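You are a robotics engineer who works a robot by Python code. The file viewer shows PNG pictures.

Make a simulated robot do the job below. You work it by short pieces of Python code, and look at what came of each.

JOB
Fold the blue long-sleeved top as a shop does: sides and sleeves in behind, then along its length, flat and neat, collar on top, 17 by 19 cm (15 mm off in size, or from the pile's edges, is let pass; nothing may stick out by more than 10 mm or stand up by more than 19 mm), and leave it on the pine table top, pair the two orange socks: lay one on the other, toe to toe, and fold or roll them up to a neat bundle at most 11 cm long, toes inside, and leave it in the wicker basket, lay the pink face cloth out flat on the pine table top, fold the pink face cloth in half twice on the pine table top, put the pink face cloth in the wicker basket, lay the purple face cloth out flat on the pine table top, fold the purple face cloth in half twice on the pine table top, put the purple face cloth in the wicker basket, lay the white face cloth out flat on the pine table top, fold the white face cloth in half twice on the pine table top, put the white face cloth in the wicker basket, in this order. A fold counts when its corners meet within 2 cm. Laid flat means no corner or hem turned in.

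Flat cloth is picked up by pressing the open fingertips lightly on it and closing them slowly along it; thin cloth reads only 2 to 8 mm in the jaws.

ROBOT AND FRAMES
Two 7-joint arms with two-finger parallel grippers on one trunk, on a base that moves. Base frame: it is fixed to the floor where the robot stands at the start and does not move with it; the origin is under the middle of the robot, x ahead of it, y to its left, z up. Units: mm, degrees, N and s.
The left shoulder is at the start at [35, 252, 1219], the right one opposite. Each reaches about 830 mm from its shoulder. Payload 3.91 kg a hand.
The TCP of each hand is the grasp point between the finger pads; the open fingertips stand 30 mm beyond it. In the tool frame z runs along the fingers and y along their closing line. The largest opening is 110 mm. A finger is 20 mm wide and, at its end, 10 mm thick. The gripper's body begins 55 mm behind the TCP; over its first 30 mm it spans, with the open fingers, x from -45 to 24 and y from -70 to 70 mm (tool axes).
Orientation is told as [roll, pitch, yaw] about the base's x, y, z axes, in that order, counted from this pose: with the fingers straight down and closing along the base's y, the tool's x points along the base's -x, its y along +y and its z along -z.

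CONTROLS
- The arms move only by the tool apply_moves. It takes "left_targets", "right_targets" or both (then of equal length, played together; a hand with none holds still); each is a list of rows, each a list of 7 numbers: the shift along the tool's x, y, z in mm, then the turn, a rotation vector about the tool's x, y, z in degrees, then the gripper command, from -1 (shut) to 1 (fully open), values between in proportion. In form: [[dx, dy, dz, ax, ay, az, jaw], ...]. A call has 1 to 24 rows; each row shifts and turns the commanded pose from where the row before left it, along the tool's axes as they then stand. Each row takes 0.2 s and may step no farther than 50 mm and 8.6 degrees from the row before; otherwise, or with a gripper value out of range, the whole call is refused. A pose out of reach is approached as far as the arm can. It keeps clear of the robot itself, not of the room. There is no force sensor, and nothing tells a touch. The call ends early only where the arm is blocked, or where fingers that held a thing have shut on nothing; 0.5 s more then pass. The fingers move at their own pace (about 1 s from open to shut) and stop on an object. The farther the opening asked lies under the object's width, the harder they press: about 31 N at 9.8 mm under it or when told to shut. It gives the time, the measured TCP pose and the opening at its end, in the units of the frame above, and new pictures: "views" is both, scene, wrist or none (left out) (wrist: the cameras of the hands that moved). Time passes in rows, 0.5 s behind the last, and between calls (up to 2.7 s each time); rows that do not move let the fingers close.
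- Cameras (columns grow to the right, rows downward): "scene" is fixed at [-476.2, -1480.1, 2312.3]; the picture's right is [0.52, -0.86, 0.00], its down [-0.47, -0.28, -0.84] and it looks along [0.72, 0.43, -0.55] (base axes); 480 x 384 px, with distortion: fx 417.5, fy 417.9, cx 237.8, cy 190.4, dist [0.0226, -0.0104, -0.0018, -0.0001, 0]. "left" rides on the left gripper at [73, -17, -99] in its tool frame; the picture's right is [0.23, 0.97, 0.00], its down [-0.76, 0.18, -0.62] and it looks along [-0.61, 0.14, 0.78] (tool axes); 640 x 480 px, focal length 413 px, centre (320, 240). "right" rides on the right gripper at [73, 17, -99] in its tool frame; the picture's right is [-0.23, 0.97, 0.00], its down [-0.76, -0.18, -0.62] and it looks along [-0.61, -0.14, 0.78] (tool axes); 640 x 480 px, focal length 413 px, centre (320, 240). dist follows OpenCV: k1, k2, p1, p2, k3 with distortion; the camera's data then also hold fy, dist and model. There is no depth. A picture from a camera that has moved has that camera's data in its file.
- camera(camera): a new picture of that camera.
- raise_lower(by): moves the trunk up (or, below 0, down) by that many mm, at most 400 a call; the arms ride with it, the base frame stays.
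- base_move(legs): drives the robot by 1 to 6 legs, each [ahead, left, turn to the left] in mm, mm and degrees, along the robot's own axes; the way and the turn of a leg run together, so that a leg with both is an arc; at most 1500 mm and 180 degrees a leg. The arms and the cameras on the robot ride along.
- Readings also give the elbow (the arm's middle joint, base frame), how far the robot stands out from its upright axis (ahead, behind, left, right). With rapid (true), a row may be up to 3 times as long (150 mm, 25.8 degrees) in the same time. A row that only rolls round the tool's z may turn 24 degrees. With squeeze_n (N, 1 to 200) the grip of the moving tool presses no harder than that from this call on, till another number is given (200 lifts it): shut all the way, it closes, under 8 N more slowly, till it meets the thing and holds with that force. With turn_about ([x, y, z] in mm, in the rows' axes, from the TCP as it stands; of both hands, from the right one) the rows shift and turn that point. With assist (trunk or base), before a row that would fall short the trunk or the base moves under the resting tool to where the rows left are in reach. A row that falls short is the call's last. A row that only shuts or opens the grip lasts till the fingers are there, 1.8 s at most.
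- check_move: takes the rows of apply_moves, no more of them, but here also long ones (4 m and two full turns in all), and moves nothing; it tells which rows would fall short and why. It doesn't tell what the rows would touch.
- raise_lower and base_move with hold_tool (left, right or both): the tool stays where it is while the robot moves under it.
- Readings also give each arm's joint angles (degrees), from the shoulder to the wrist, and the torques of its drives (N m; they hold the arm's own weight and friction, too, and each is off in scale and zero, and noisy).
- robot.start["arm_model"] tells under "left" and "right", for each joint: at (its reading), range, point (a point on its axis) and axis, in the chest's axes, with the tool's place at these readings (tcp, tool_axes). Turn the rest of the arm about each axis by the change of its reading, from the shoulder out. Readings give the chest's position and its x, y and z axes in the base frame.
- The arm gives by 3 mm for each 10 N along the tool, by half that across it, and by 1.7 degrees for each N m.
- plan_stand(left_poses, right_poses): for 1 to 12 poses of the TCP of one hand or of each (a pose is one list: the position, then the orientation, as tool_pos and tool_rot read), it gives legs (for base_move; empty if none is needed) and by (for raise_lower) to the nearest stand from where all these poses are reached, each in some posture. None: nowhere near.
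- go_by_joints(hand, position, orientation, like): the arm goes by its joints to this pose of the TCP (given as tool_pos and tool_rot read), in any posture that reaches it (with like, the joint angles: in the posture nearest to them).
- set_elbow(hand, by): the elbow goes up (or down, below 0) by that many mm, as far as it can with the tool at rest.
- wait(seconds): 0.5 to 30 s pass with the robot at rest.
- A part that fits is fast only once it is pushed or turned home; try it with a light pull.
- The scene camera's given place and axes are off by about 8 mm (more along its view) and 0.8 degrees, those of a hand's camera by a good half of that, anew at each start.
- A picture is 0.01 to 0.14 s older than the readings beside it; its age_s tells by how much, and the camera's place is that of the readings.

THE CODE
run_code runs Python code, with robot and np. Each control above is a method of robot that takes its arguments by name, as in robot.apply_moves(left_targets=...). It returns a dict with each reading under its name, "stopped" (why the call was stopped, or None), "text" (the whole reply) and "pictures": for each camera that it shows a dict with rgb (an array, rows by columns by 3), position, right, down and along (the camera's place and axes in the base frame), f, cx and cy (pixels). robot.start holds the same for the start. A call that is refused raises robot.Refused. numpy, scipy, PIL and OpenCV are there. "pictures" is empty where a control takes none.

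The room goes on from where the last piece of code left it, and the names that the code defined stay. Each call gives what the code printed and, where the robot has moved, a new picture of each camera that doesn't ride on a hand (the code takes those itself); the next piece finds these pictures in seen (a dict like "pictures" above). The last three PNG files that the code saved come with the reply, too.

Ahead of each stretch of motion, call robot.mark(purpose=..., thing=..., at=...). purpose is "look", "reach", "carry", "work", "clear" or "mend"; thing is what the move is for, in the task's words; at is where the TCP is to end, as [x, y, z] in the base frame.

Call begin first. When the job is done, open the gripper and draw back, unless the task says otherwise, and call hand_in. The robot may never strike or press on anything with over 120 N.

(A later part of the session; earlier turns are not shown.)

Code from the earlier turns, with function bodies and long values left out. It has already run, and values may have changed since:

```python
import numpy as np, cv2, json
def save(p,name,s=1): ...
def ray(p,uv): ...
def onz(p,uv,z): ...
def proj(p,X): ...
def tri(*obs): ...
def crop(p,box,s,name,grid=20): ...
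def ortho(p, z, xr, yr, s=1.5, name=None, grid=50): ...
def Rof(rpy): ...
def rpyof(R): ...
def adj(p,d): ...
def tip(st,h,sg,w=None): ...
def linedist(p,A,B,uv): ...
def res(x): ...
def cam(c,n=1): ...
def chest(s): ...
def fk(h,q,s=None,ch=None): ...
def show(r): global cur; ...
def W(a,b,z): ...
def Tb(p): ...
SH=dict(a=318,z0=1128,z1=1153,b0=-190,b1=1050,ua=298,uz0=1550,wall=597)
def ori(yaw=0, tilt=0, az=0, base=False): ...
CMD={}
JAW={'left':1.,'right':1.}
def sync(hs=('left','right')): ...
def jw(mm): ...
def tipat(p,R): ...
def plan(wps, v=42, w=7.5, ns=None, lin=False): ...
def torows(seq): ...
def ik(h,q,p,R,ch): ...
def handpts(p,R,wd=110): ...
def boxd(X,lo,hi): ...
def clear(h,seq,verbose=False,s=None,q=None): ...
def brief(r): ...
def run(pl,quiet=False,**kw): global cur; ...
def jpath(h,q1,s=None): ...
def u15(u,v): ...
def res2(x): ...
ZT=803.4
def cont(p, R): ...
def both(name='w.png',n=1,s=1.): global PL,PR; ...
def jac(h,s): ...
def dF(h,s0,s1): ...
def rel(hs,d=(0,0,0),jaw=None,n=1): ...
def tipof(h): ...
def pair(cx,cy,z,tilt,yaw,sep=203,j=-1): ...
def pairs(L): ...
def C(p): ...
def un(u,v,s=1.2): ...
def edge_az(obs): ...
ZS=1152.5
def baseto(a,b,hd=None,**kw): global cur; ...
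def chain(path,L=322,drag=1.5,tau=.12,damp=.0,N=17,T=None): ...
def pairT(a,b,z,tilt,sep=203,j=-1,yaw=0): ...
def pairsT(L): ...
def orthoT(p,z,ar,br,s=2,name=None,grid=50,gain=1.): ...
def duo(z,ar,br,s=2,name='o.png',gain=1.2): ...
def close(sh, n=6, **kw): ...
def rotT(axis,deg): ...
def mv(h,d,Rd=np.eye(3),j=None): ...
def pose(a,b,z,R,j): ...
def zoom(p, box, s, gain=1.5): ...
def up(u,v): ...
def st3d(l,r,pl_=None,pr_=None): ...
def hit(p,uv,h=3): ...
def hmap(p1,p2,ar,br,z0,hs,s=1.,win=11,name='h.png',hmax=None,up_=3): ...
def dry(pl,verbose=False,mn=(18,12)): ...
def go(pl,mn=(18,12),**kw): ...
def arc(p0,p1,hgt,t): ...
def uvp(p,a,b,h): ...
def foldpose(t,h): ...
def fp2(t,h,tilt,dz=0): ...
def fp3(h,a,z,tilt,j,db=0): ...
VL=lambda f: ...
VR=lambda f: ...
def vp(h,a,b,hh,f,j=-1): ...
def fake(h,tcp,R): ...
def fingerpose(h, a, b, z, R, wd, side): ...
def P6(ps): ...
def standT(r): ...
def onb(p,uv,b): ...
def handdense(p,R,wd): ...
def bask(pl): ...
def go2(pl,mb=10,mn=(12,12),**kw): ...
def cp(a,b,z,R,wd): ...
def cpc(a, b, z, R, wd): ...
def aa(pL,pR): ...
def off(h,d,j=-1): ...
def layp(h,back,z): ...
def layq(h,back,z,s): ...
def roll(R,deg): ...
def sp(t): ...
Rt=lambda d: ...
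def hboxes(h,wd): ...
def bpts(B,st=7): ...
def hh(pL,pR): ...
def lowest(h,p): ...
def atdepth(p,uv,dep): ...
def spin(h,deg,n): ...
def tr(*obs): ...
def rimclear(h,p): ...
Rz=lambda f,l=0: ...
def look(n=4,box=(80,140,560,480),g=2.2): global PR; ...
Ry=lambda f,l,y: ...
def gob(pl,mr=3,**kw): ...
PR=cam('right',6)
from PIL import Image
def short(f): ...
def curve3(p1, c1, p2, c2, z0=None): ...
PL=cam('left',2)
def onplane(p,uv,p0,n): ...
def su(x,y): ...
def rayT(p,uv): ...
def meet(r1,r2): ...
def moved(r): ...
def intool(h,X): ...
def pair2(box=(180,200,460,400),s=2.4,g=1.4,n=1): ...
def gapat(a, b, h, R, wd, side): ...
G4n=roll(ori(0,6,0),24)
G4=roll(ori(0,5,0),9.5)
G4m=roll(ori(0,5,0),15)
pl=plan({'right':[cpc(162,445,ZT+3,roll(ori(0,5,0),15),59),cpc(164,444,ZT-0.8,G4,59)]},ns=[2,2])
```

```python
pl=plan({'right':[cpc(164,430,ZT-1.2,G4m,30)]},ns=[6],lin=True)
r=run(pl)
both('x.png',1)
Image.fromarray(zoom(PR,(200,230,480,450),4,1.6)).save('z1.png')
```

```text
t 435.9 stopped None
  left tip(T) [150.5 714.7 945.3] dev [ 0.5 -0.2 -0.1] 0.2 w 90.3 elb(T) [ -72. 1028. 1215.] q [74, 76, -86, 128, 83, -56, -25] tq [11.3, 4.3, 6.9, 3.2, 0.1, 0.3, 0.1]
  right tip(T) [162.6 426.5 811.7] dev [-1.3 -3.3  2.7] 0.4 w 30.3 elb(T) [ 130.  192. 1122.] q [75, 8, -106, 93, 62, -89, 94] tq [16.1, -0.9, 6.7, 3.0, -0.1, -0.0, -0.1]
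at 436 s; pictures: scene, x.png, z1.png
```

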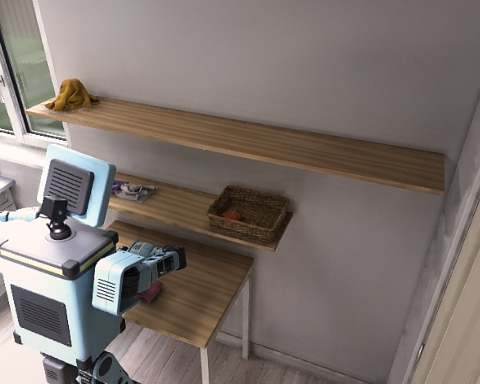

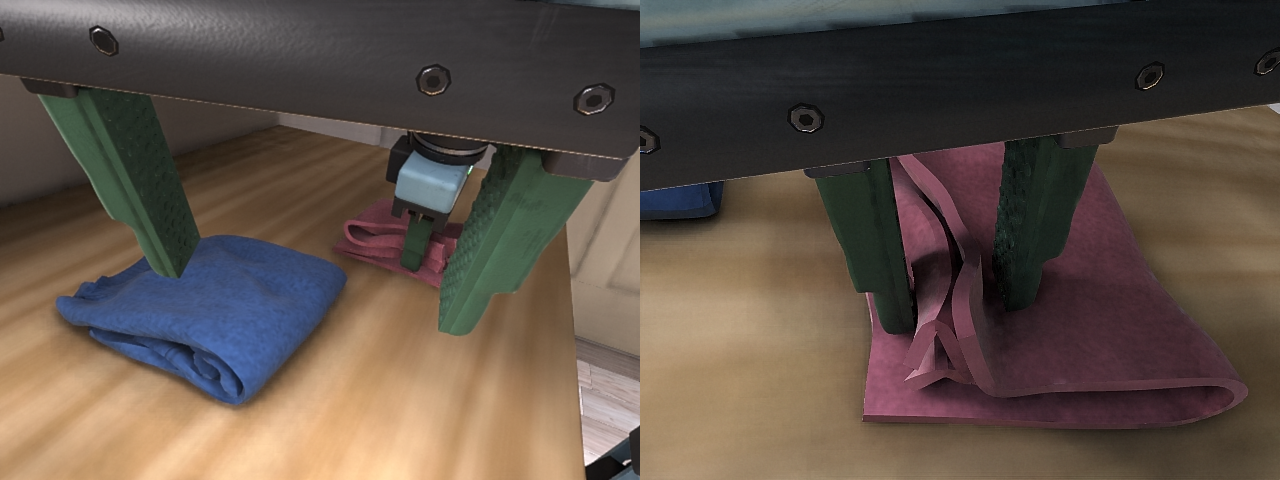

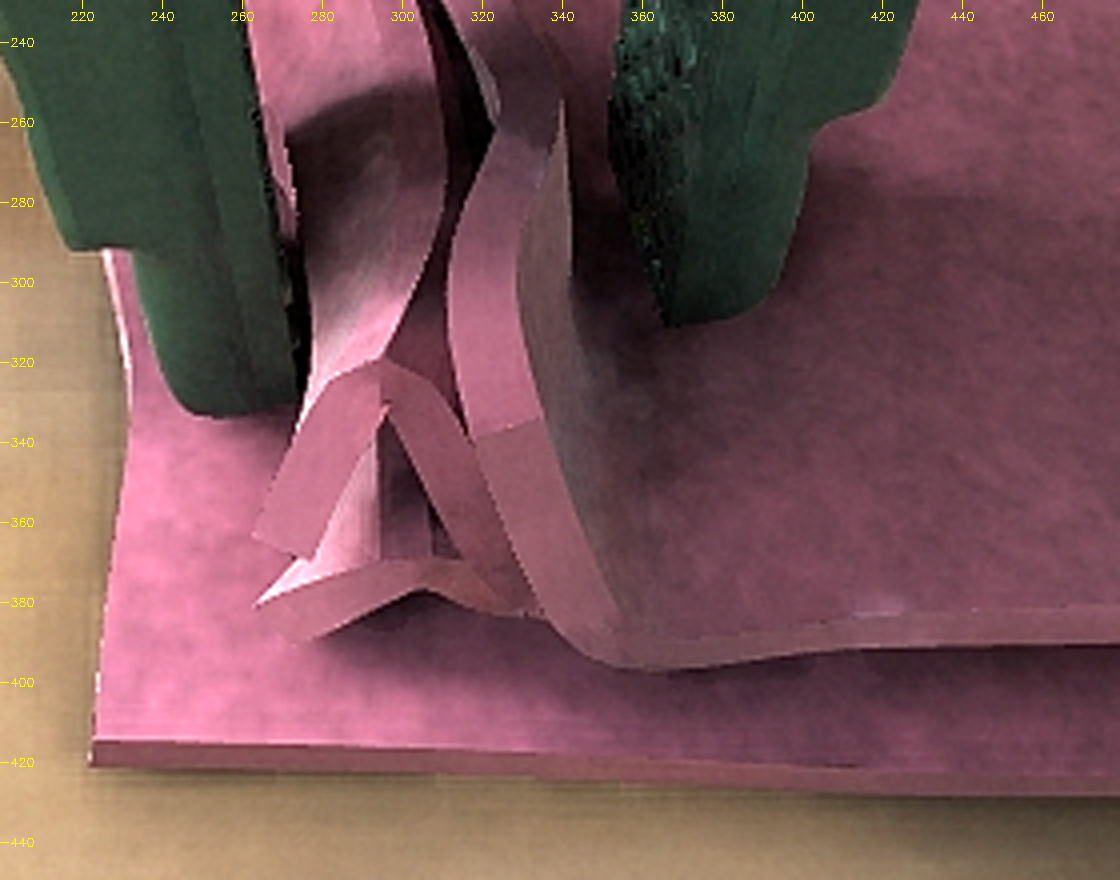

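```python
G5=ori(0,6,0)
pl=plan({'right':[cpc(164,446,ZT+1.5,G4,62),cpc(165,448,ZT+26,roll(G5,5),70),cpc(160,405,ZT+62,G5,74)]},ns=[4,2,3])
robot.mark(purpose='mend',thing='pink face cloth',at=[float(x) for x in pl['right'][-1][0]])
r=go(pl,mn=(12,12))
both('x.png',3)
Image.fromarray(np.hstack([zoom(PL,(315,180,455,300),5,1.4)])).save('z1.png')
orthoT(PR,ZT+12,(80,290),(300,510),4,'o.png',gain=1.4)
```

```text
right min clear shelf/upper/table/wall [122. 376.  67. 400.] ikerr 0.3 q_end [  78.   23. -101.  112.   60.  -81.   94.] elb [ 540. -663. 1148.]
rows 9 room 69 arm-arm 159.0 154.0 at 3 | every row is in reach | OK
t 438.3 stopped None
  left tip(T) [150.7 714.9 945.3] dev [ 0.6 -0.  -0.1] 0.2 w 90.3 elb(T) [ -72. 1028. 1215.] q [74, 76, -86, 128, 83, -56, -25] tq [11.5, 3.4, 7.0, 3.3, 0.1, 0.3, 0.1]
  right tip(T) [158.9 402.4 868. ] dev [-1.  -2.8  1.6] 0.4 w 74.1 elb(T) [ 124.  100. 1152.] q [79, 24, -102, 113, 61, -80, 94] tq [16.8, 0.2, 7.2, 2.8, -0.1, -0.1, 0.0]
at 438 s; pictures: scene, x.png, z1.png, o.png
```

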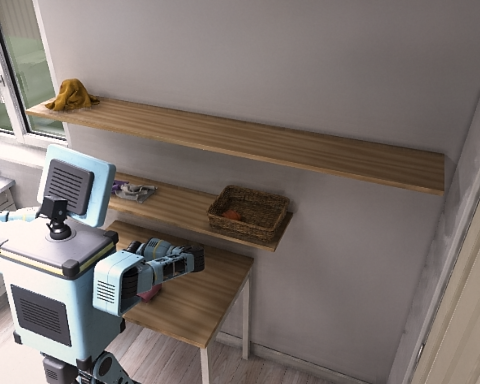

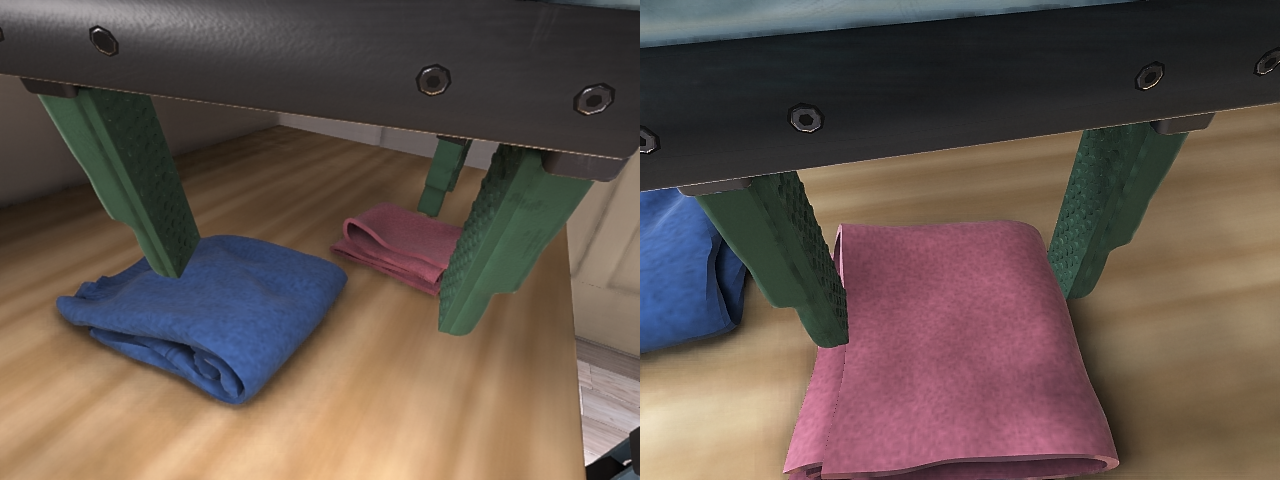

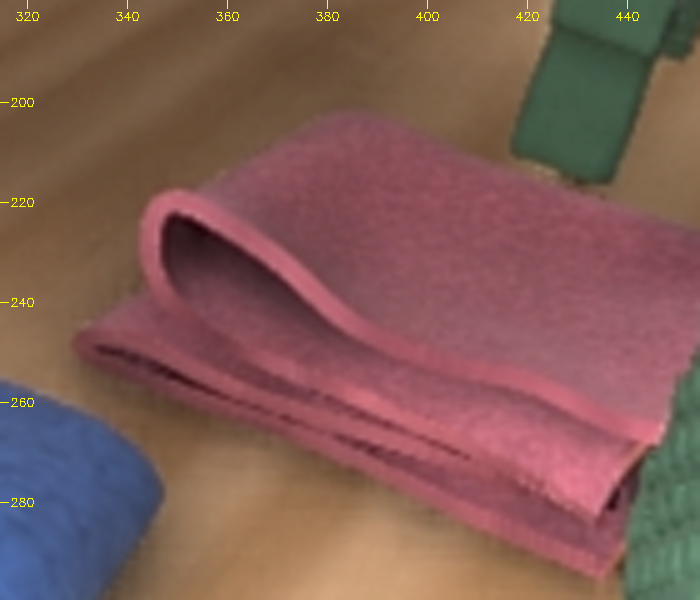

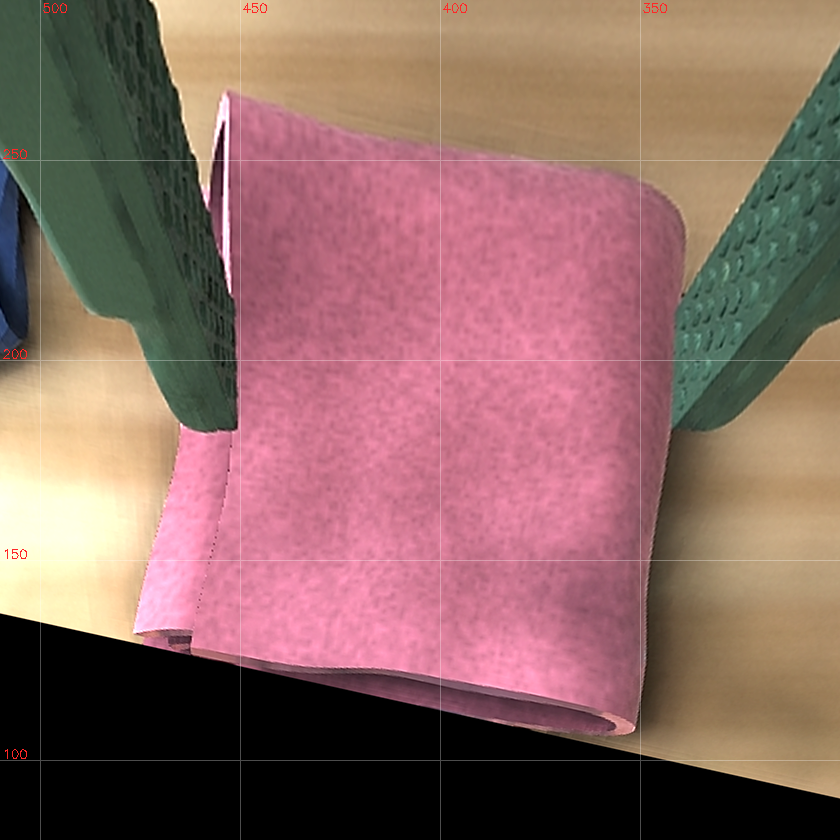

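```python
G5=ori(4,8,4)
pl=plan({'right':[cpc(180,403,ZT+30,G5,73),cpc(181,403,ZT+9.5,G5,73)]},ns=[2,2])
robot.mark(purpose='reach',thing='pink face cloth',at=[float(x) for x in pl['right'][-1][0]])
r=go(pl,mn=(12,12))
pl=plan({'right':[cpc(181,403,ZT+9.5,G5,36)]},ns=[6],lin=True)
r=run(pl)
both('x.png',1)
```

```text
right min clear shelf/upper/table/wall [123. 373.  92. 384.] ikerr 0.2 q_end [  75.   22. -105.  105.   55.  -73.   87.] elb [ 534. -657. 1130.]
rows 4 room 92 arm-arm 219.0 223.0 at 0 | every row is in reach | OK
t 439.8 stopped None
  left tip(T) [150.6 714.6 945.3] dev [ 0.6 -0.3 -0.1] 0.2 w 90.3 elb(T) [ -72. 1028. 1215.] q [74, 76, -86, 128, 83, -56, -25] tq [11.0, 3.5, 7.0, 3.1, 0.1, 0.3, 0.1]
  right tip(T) [179.4 400.2 816.5] dev [-1.5 -2.7  2.3] 0.2 w 73.2 elb(T) [ 117.  107. 1129.] q [75, 23, -104, 105, 55, -74, 87] tq [15.8, 0.1, 6.8, 3.3, -0.1, 0.0, 0.0]
t 442.8 stopped None
  left tip(T) [150.5 714.6 945.5] dev [ 0.5 -0.3  0.1] 0.2 w 90.3 elb(T) [ -72. 1028. 1215.] q [74, 76, -86, 128, 83, -56, -25] tq [11.2, 3.9, 6.8, 3.0, 0.1, 0.3, 0.1]
  right tip(T) [179.7 400.3 816.5] dev [-1.2 -2.9  2.3] 0.4 w 36.3 elb(T) [ 117.  105. 1129.] q [75, 23, -104, 105, 55, -74, 87] tq [16.0, 1.2, 6.7, 2.6, -0.1, 0.0, 0.0]
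at 443 s; pictures: scene, x.png
```

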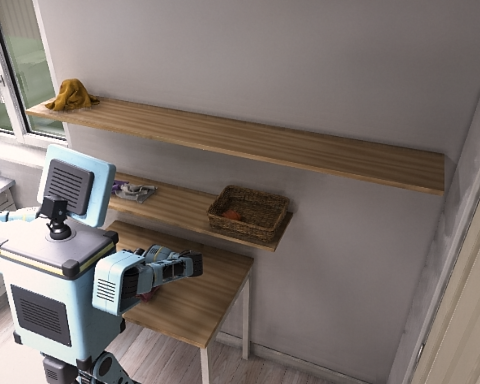

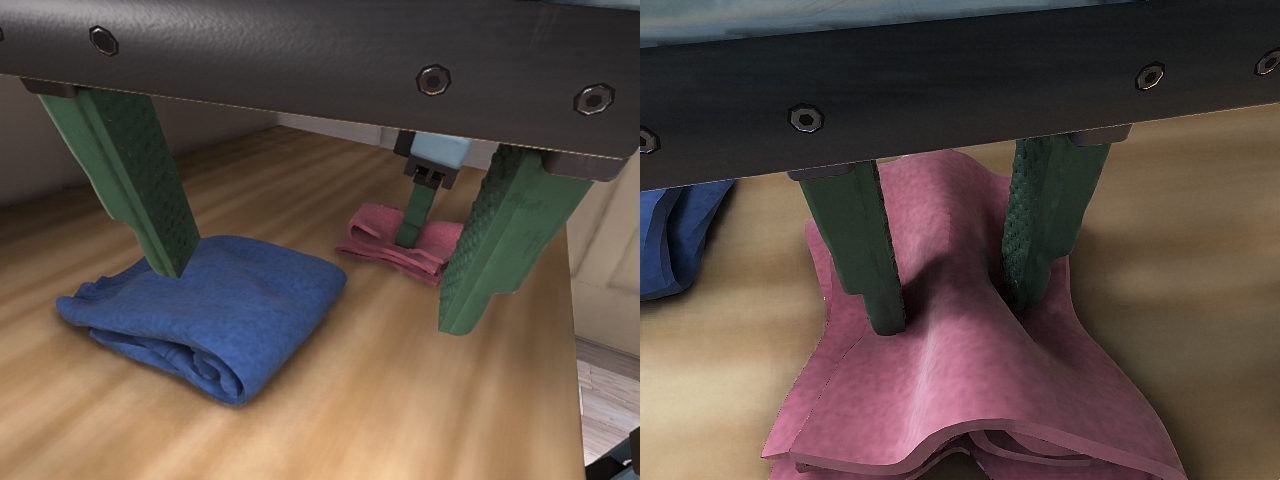

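```python
r=close({'right':(0,0,0.5)},n=5)
pl=plan({'right':[mv('right',(-4,-6,30)),mv('right',(-15,-25,90))]},v=24)
robot.mark(purpose='carry',thing='pink face cloth',at=[float(x) for x in W(450,-80,ZS+50)])
r=go(pl,mn=(12,12))
both('x.png',1)
Image.fromarray(np.hstack([zoom(PL,(330,100,520,260),4,1.4)])).save('z1.png')
```

```text
t 444.8 stopped None
  left tip(T) [150.5 714.5 945.5] dev [ 0.5 -0.4  0.1] 0.2 w 90.3 elb(T) [ -72. 1028. 1215.] q [74, 76, -86, 128, 83, -56, -25] tq [11.3, 3.9, 7.0, 3.0, 0.1, 0.3, 0.1]
  right tip(T) [179.5 400.9 817.4] dev [-1.4 -2.   2.7] 0.2 w 14.7 elb(T) [ 117.  107. 1129.] q [75, 23, -104, 105, 55, -74, 87] tq [15.8, 0.3, 6.8, 2.8, -0.1, 0.1, 0.0]
right min clear shelf/upper/table/wall [124. 353.  92. 384.] ikerr 0.0 q_end [ 83.  29. -99. 119.  62. -82.  89.] elb [ 541. -694. 1175.]
rows 4 room 115 arm-arm 225.0 229.0 at 0 | every row is in reach | OK
t 446.2 stopped None
  left tip(T) [150.6 714.6 945.4] dev [ 0.6 -0.3 -0. ] 0.2 w 90.3 elb(T) [ -72. 1028. 1215.] q [74, 76, -86, 128, 83, -56, -25] tq [11.1, 3.5, 7.0, 3.2, 0.1, 0.3, 0.1]
  right tip(T) [165.  374.1 906.2] dev [-1.  -3.8  1.5] 0.1 w 14.1 elb(T) [ 119.   69. 1178.] q [83, 30, -100, 120, 63, -82, 90] tq [17.3, -0.0, 7.9, 2.5, -0.1, -0.1, -0.1]
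at 446 s; pictures: scene, x.png, z1.png
```

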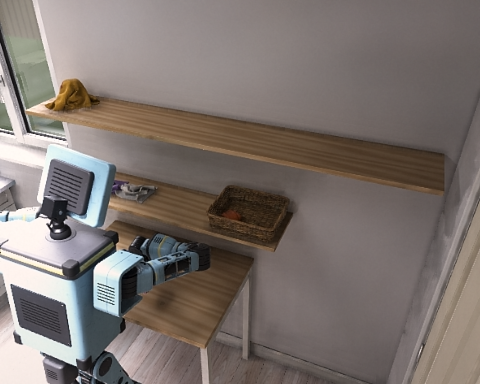

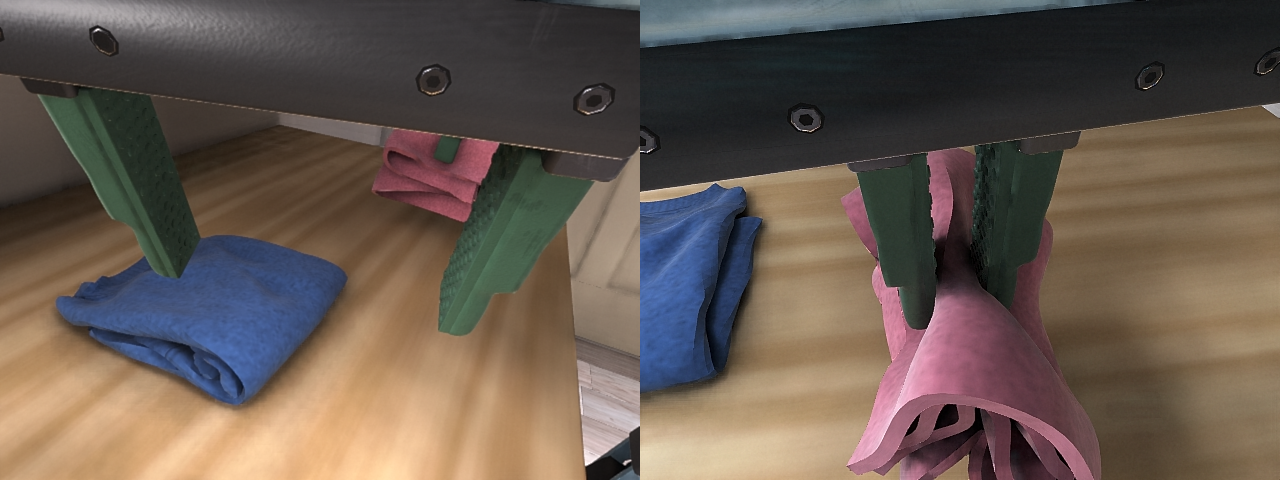

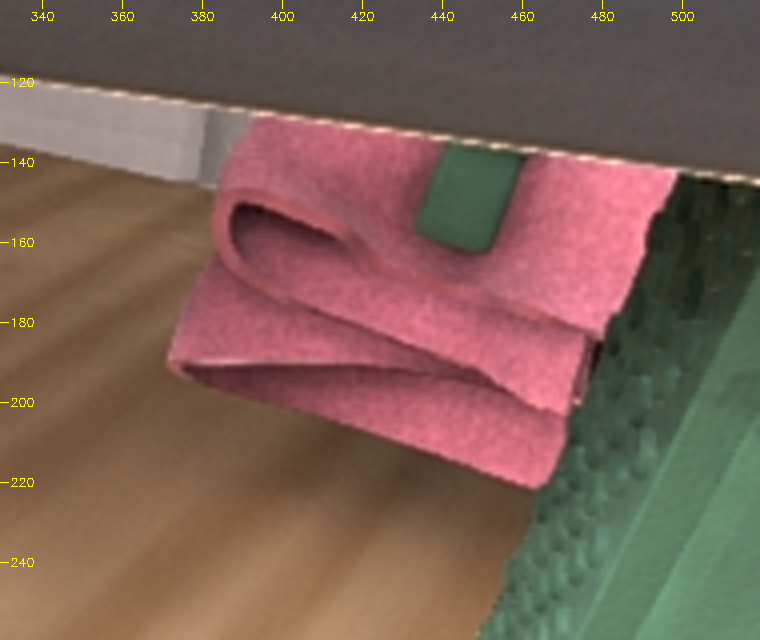

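```python
SH['ua']=315
def loadclear(p,box=((-62,-32,0),(68,32,75))):
    X=Tb(bpts([box],8)@p[1].T+p[0])-[0,0,ZS]
    B=[((326,-184,0),(350,140,88)),((568,-184,0),(592,140,88)),((326,-184,0),(592,-162,88)),((326,120,0),(592,140,88)),((315,-190,-21),(600,1050,0))]
    return round(min(boxd(X,lo,hi).min() for lo,hi in B))
wp=[pose(175,270,1040,ori(0,14,0),-1),pose(200,110,1220,ori(-3,28,-3),-1),pose(265,-20,1322,ori(-4,40,-4),-1),pose(375,-74,1328,ori(-4,42,-4),-1),pose(420,-76,1285,ori(-4,32,-4),-1),pose(432,-72,1232,ori(-4,20,-4),-1)]
pl=plan({'right':wp},v=42)
print([loadclear(p) for p in pl['right']])
print([rimclear('right',p)[0] for p in pl['right']])
dry(pl,mn=(12,12))
for p in [pose(432,-84,ZS+19,ori(-4,13,-4),jw(72))]:
    q={'right':pl['right']+[p]};dry(q,mn=(12,12));print(rimclear('right',p))
```

```text
[209, 178, 149, 123, 101, 87, 74, 58, 49, 53, 47, 38, 48, 59, 55, 36, 9, 10, 14, 11, 6]
[167, 143, 126, 127, 128, 128, 128, 127, 127, 122, 115, 107, 104, 105, 101, 86, 80, 84, 79, 75, 69]
right min clear shelf/upper/table/wall [ 76.  24. 182. 153.] ikerr 0.2 q_end [113.  44. -81.  38.  82. -91.  -3.] elb [ 507. -774. 1332.]
rows 20 room 24 arm-arm 248.0 273.0 at 0 | every row is in reach | OK
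right min clear shelf/upper/table/wall [ 16.  24. 182. 141.] ikerr 0.2 q_end [109.  37. -82.  22.  82. -91. -12.] elb [ 530. -738. 1318.]
rows 21 room 24 arm-arm 248.0 273.0 at 0 | every row is in reach | OK
(17, [385.0, -151.0, 96.0])
at 447 s; pictures: scene
```

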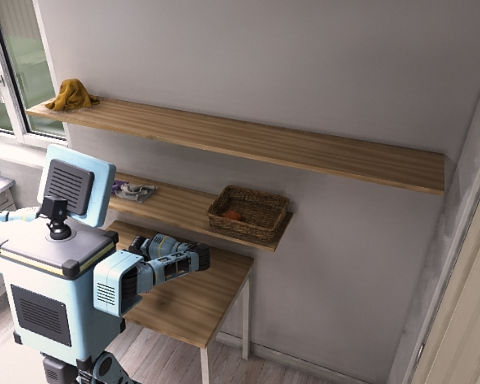

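```python
wp=[pose(175,270,1040,ori(0,14,0),-1),pose(200,110,1220,ori(-3,28,-3),-1),pose(262,-20,1330,ori(-4,40,-4),-1),pose(378,-70,1333,ori(-4,42,-4),-1),pose(424,-70,1287,ori(-4,32,-4),-1),pose(434,-64,1236,ori(-4,19,-4),-1)]
pl=plan({'right':wp},v=40)
print([loadclear(p) for p in pl['right']])
robot.mark(purpose='carry',thing='pink face cloth',at=[float(x) for x in pl['right'][-1][0]])
r=gob(pl)
look(2,(60,120,580,480),2.0)
```

```text
[209, 180, 153, 128, 107, 92, 80, 67, 53, 48, 54, 46, 39, 52, 66, 66, 51, 27, 14, 18, 19, 14, 8]
rim 72
right min clear shelf/upper/table/wall [ 80.  22. 182. 149.] ikerr 0.3 q_end [114.  42. -81.  36.  82. -92.  -3.] elb [ 512. -764. 1337.]
rows 22 room 22 arm-arm 248.0 271.0 at 0 | every row is in reach | OK
t 451.5 stopped None
  left tip(T) [151.1 714.6 945.5] dev [ 1.1 -0.3  0.1] 0.2 w 90.3 elb(T) [ -71. 1028. 1216.] q [74, 76, -86, 128, 83, -56, -25] tq [10.9, 4.2, 6.8, 2.8, 0.2, 0.4, 0.0]
  right tip(T) [ 436.3  -66.3 1236.1] dev [ 2.4 -2.5  0.1] 0.7 w 13.8 elb(T) [  86.   15. 1337.] q [113, 40, -78, 32, 79, -93, -6] tq [22.2, -1.4, 4.3, 2.1, -0.1, 0.3, 0.2]
at 452 s; pictures: scene, z1.png, s.png
```

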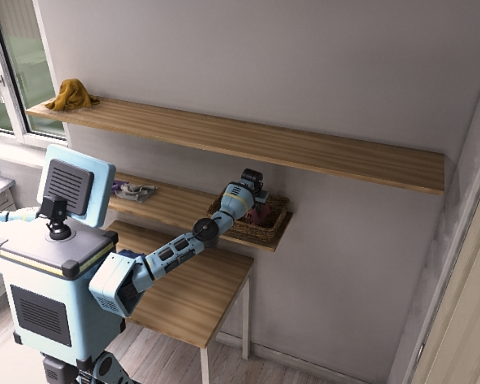

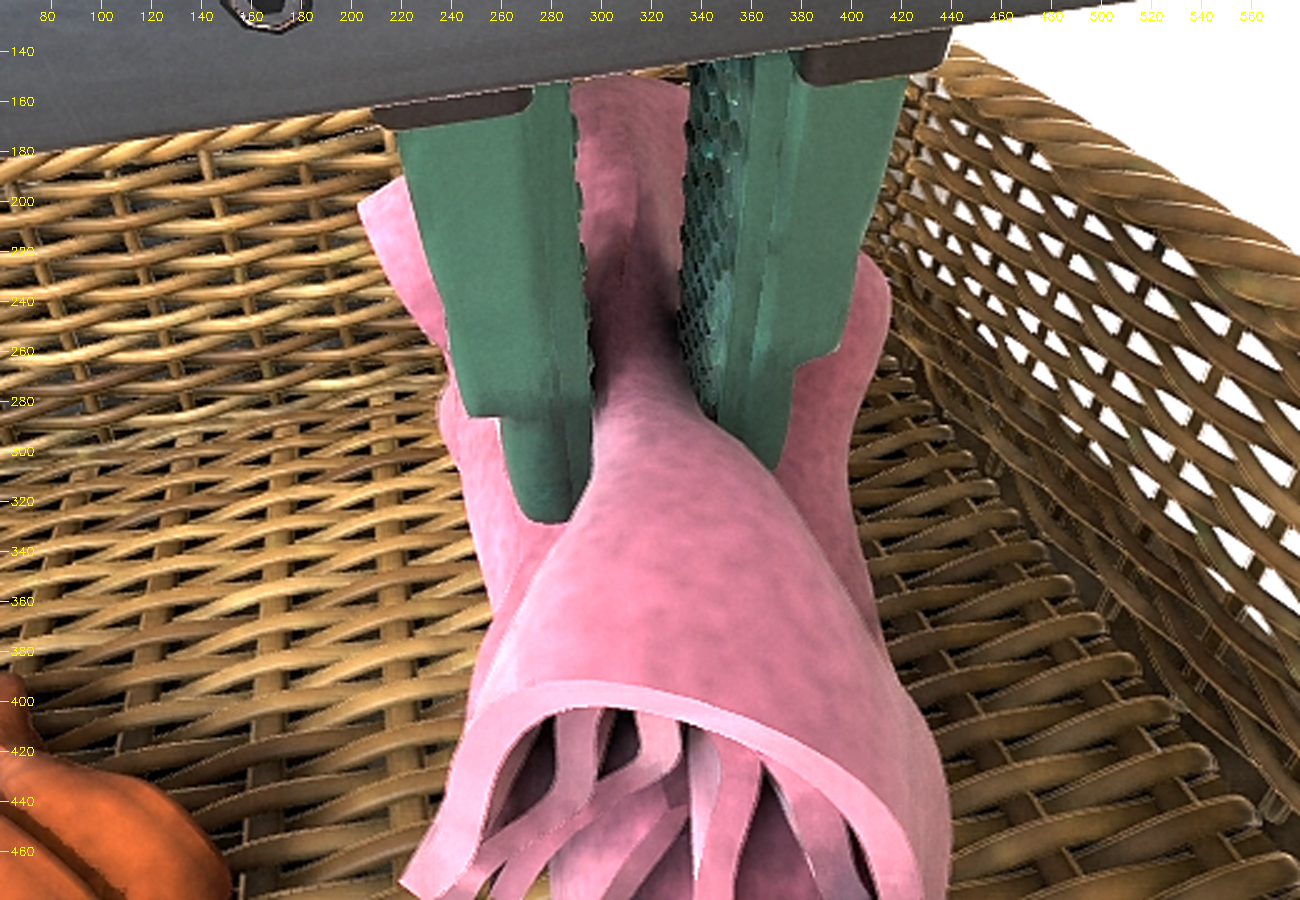

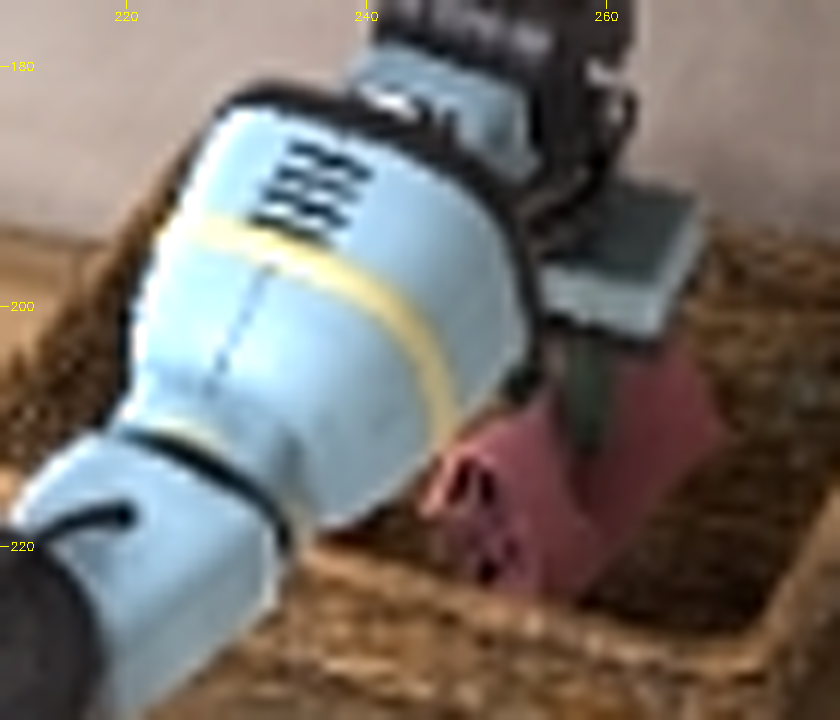

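```python
Rb=ori(-4,14,-4)
pl=plan({'right':[pose(431,-52,ZS+66,roll(ori(-4,16,-4),-6),-1),pose(430,-76,ZS+48,roll(Rb,-6),-1),pose(429,-92,ZS+33,roll(Rb,-2),-1),pose(429,-84,ZS+24,Rb,-1)]},ns=[2,3,2,2])
r=gob(pl)
look(2,(60,120,580,480),2.0)
```

```text
rim 17
right min clear shelf/upper/table/wall [ 21.  54. 425. 146.] ikerr 3.2 q_end [106.  40. -73.  29.  75. -93.  -9.] elb [ 523. -755. 1310.]
rows 9 room 62 arm-arm 384.0 384.0 at 0 | right hand would fall short: row 4, 5 (row 4: the arm is stretched; short by 3.0 mm and 0.0 degrees; another posture of the arm reaches the last pose; with assist the robot looks for a place from which the rows are in reach) | NOT OK
Traceback (most recent call last):
  File "code262", line 4, in <module>
    r=gob(pl)
  File "code191", line 4, in gob
    return go(pl,mn=(12,12),**kw)
  File "code55", line 25, in go
    if not dry(pl,mn=mn): raise RuntimeError('path not run')
                          ^^^^^^^^^^^^^^^^^^^^^^^^^^^^^^^^^^
RuntimeError: path not run
at 452 s; pictures: scene
```

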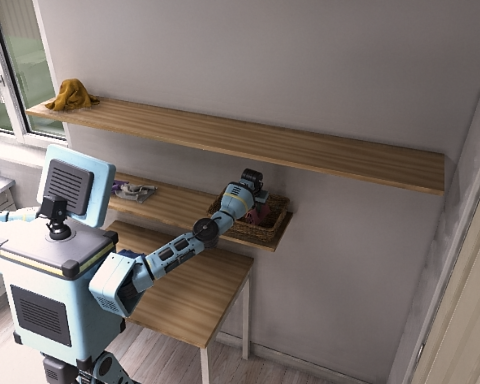

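```python
pl=plan({'right':[pose(431,-52,ZS+66,ori(-4,17,-4),-1),pose(430,-76,ZS+48,ori(-4,16,-4),-1),pose(429,-92,ZS+33,ori(-4,15,-4),-1),pose(429,-84,ZS+24,Rb,-1)]},ns=[2,3,2,2])
r=gob(pl)
look(2,(60,120,580,480),2.0)
```

```text
rim 18
right min clear shelf/upper/table/wall [ 21.  54. 426. 146.] ikerr 0.2 q_end [108.  41. -78.  29.  80. -92.  -8.] elb [ 522. -756. 1313.]
rows 9 room 62 arm-arm 384.0 384.0 at 0 | every row is in reach | OK
t 453.9 stopped None
  left tip(T) [149.8 714.9 944.6] dev [-0.2  0.  -0.8] 0.2 w 90.3 elb(T) [ -71. 1028. 1215.] q [74, 76, -86, 128, 83, -56, -25] tq [11.0, 3.8, 6.9, 3.0, 0.2, 0.3, 0.0]
  right tip(T) [ 429.7  -86.6 1180.9] dev [ 0.7 -2.6  4.4] 0.4 w 13.8 elb(T) [  99.   24. 1320.] q [110, 38, -81, 24, 81, -91, -11] tq [15.1, -1.0, 2.2, 1.4, 0.3, -0.6, 0.2]
at 454 s; pictures: scene, z1.png, s.png
```

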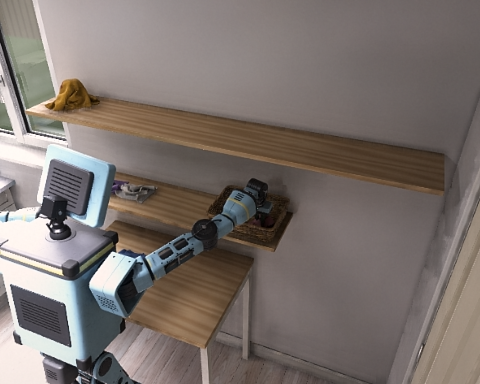

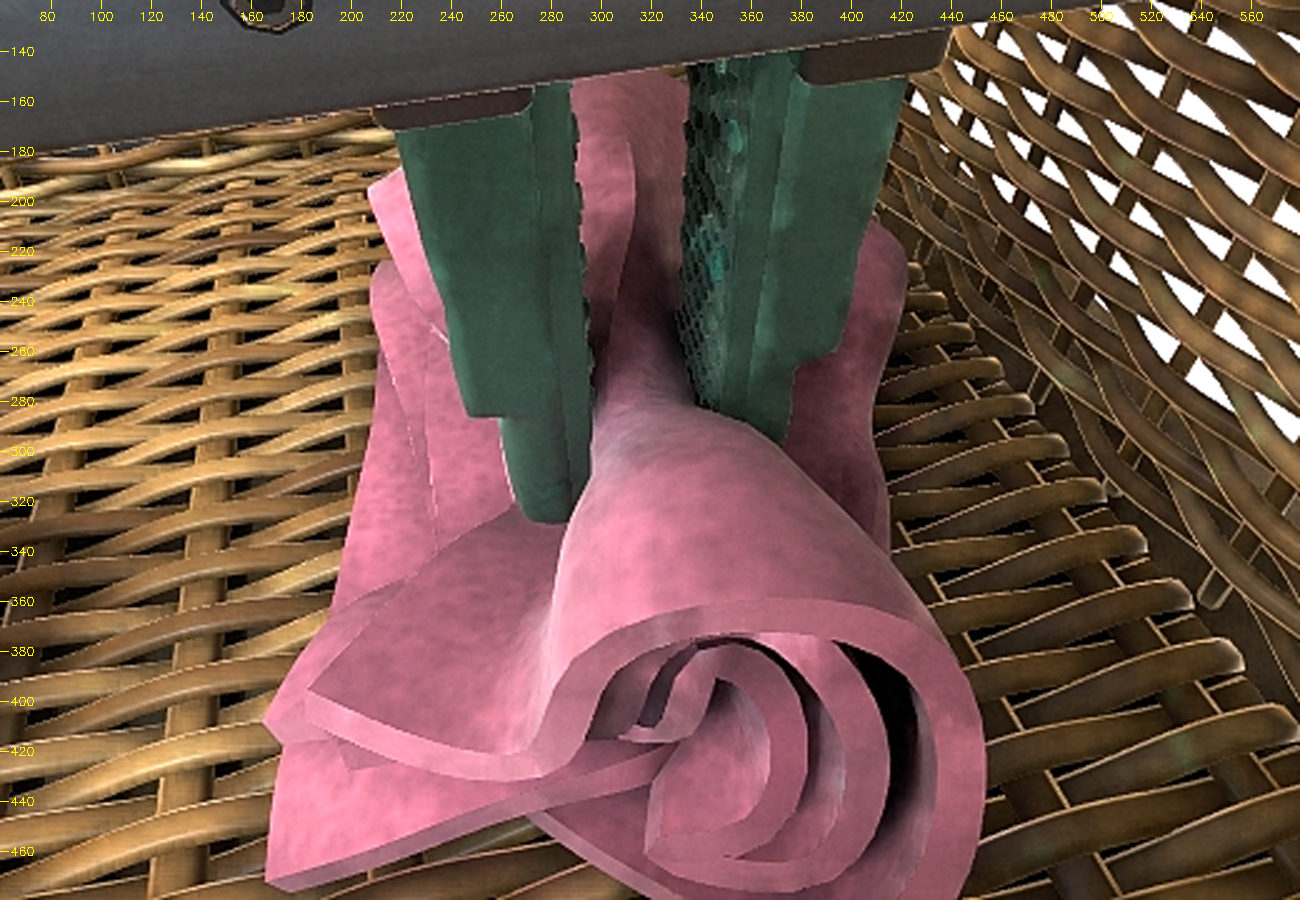

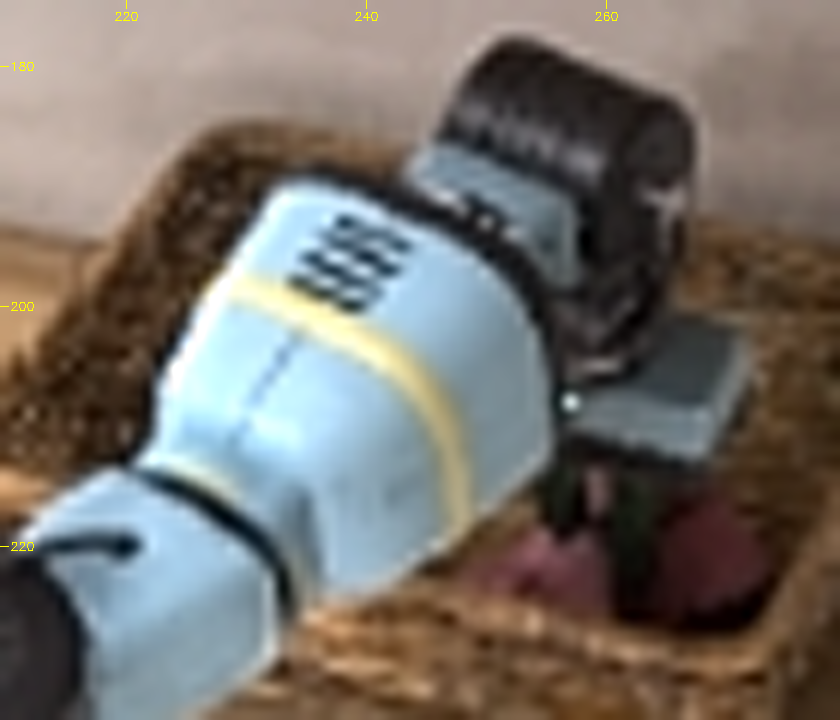

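```python
pl=plan({'right':[pose(430,-80,ZS+52,ori(-4,13,-4),-1)]},ns=[4])
robot.mark(purpose='mend',thing='pink face cloth',at=[float(x) for x in pl['right'][-1][0]])
r=gob(pl)
look(1,(60,120,580,480),2.0)
```

```text
rim 20
right min clear shelf/upper/table/wall [ 21.  79. 427. 143.] ikerr 1.7 q_end [113.  31. -81.  11.  79. -93. -17.] elb [ 536. -706. 1342.]
rows 4 room 79 arm-arm 384.0 384.0 at 0 | right hand would fall short: row 4 (row 4: the arm is stretched; short by 8.0 mm and 0.0 degrees; the last pose is in reach with the trunk moved by -50.0 mm; with assist the robot looks for a place from which the rows are in reach) | NOT OK
Traceback (most recent call last):
  File "code264", line 4, in <module>
    r=gob(pl)
  File "code191", line 4, in gob
    return go(pl,mn=(12,12),**kw)
  File "code55", line 25, in go
    if not dry(pl,mn=mn): raise RuntimeError('path not run')
                          ^^^^^^^^^^^^^^^^^^^^^^^^^^^^^^^^^^
RuntimeError: path not run
at 454 s; pictures: scene
```

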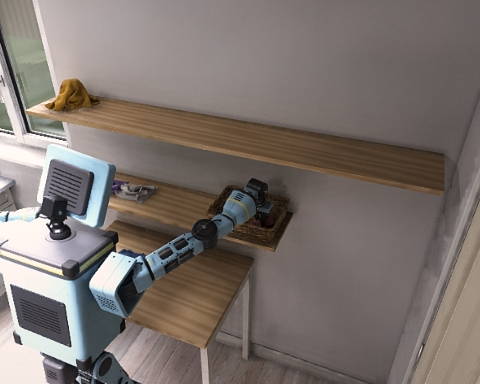

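```python
pl=plan({'right':[pose(428,-80,ZS+52,ori(-4,15.5,-4),-1)]},ns=[4])
r=gob(pl)
look(1,(60,120,580,480),2.0)
```

```text
rim 20
right min clear shelf/upper/table/wall [ 21.  82. 427. 146.] ikerr 0.2 q_end [111.  41. -81.  29.  81. -93.  -8.] elb [ 518. -756. 1328.]
rows 4 room 82 arm-arm 384.0 384.0 at 0 | every row is in reach | OK
t 455.5 stopped None
  left tip(T) [150.7 714.6 945.8] dev [ 0.7 -0.3  0.4] 0.2 w 90.3 elb(T) [ -71. 1028. 1215.] q [74, 76, -86, 128, 83, -56, -25] tq [10.8, 3.4, 6.8, 3.0, 0.1, 0.4, 0.1]
  right tip(T) [ 429.9  -81.9 1204.9] dev [ 2.  -1.9  0.4] 0.3 w 13.8 elb(T) [  93.   20. 1329.] q [112, 39, -80, 27, 81, -93, -9] tq [21.7, -1.4, 4.5, 2.5, 0.0, 0.4, 0.1]
at 456 s; pictures: scene, z1.png, s.png
```

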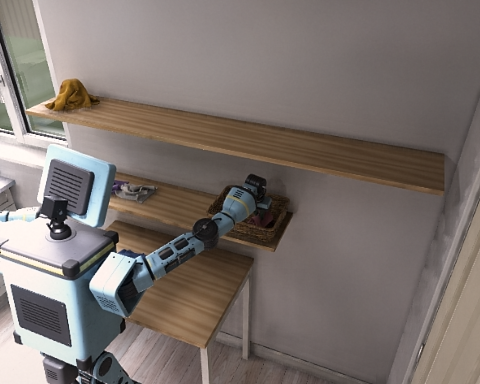

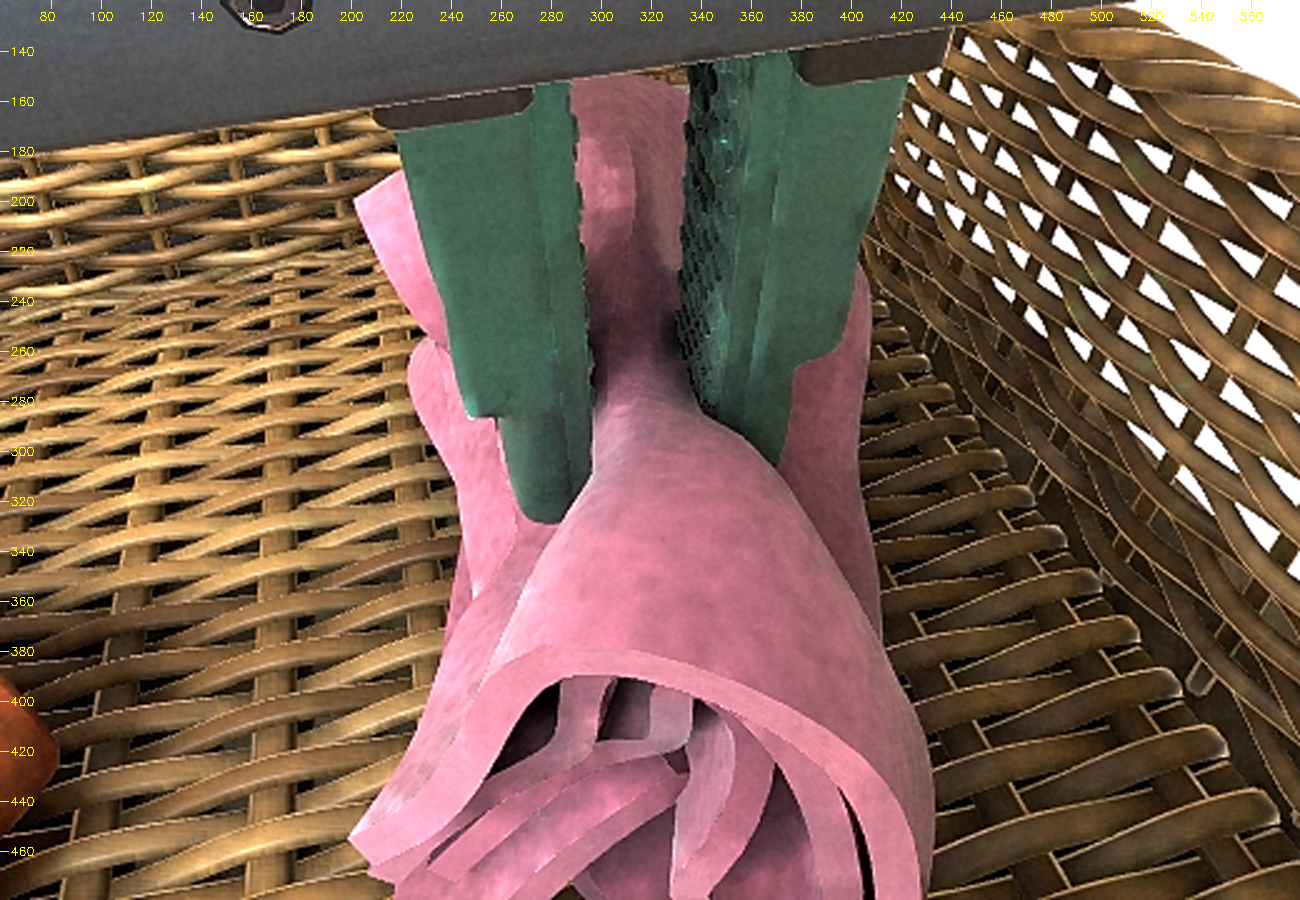

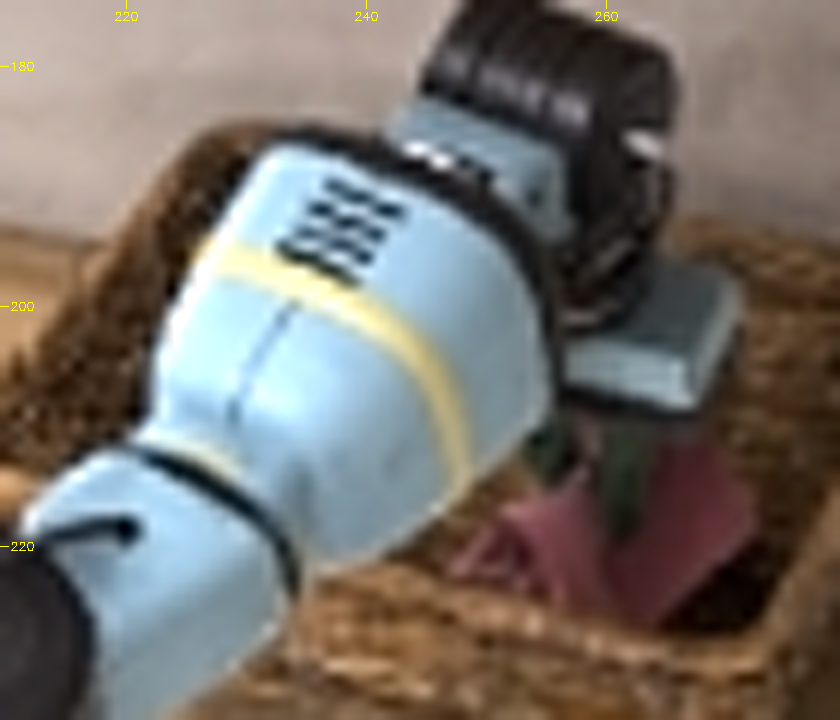

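```python
pl=plan({'right':[pose(428,-70,ZS+52,ori(-4,15.5,-4),jw(18)),pose(428,-66,ZS+50,ori(-4,15.5,-4),jw(50))]},ns=[2,4],lin=True)
robot.mark(purpose='carry',thing='pink face cloth',at=[float(x) for x in pl['right'][-1][0]])
r=gob(pl)
look(1,(60,120,580,480),2.0)
```

```text
rim 44
right min clear shelf/upper/table/wall [ 47.  82. 427. 150.] ikerr 0.2 q_end [110.  43. -80.  37.  81. -93.  -3.] elb [ 514. -768. 1321.]
rows 6 room 82 arm-arm 384.0 384.0 at 0 | every row is in reach | OK
t 456.9 stopped None
  left tip(T) [150.6 714.5 945.6] dev [ 0.6 -0.4  0.2] 0.2 w 90.3 elb(T) [ -71. 1028. 1215.] q [74, 76, -86, 128, 83, -56, -25] tq [11.1, 3.7, 6.8, 3.1, 0.1, 0.3, 0.1]
  right tip(T) [ 429.9  -68.4 1203.2] dev [ 2.  -2.5  0.7] 0.2 w 49.8 elb(T) [  86.    9. 1323.] q [111, 42, -80, 34, 81, -93, -5] tq [20.9, -1.2, 4.6, 1.3, -0.1, 0.3, -0.0]
at 457 s; pictures: scene, z1.png, s.png
```

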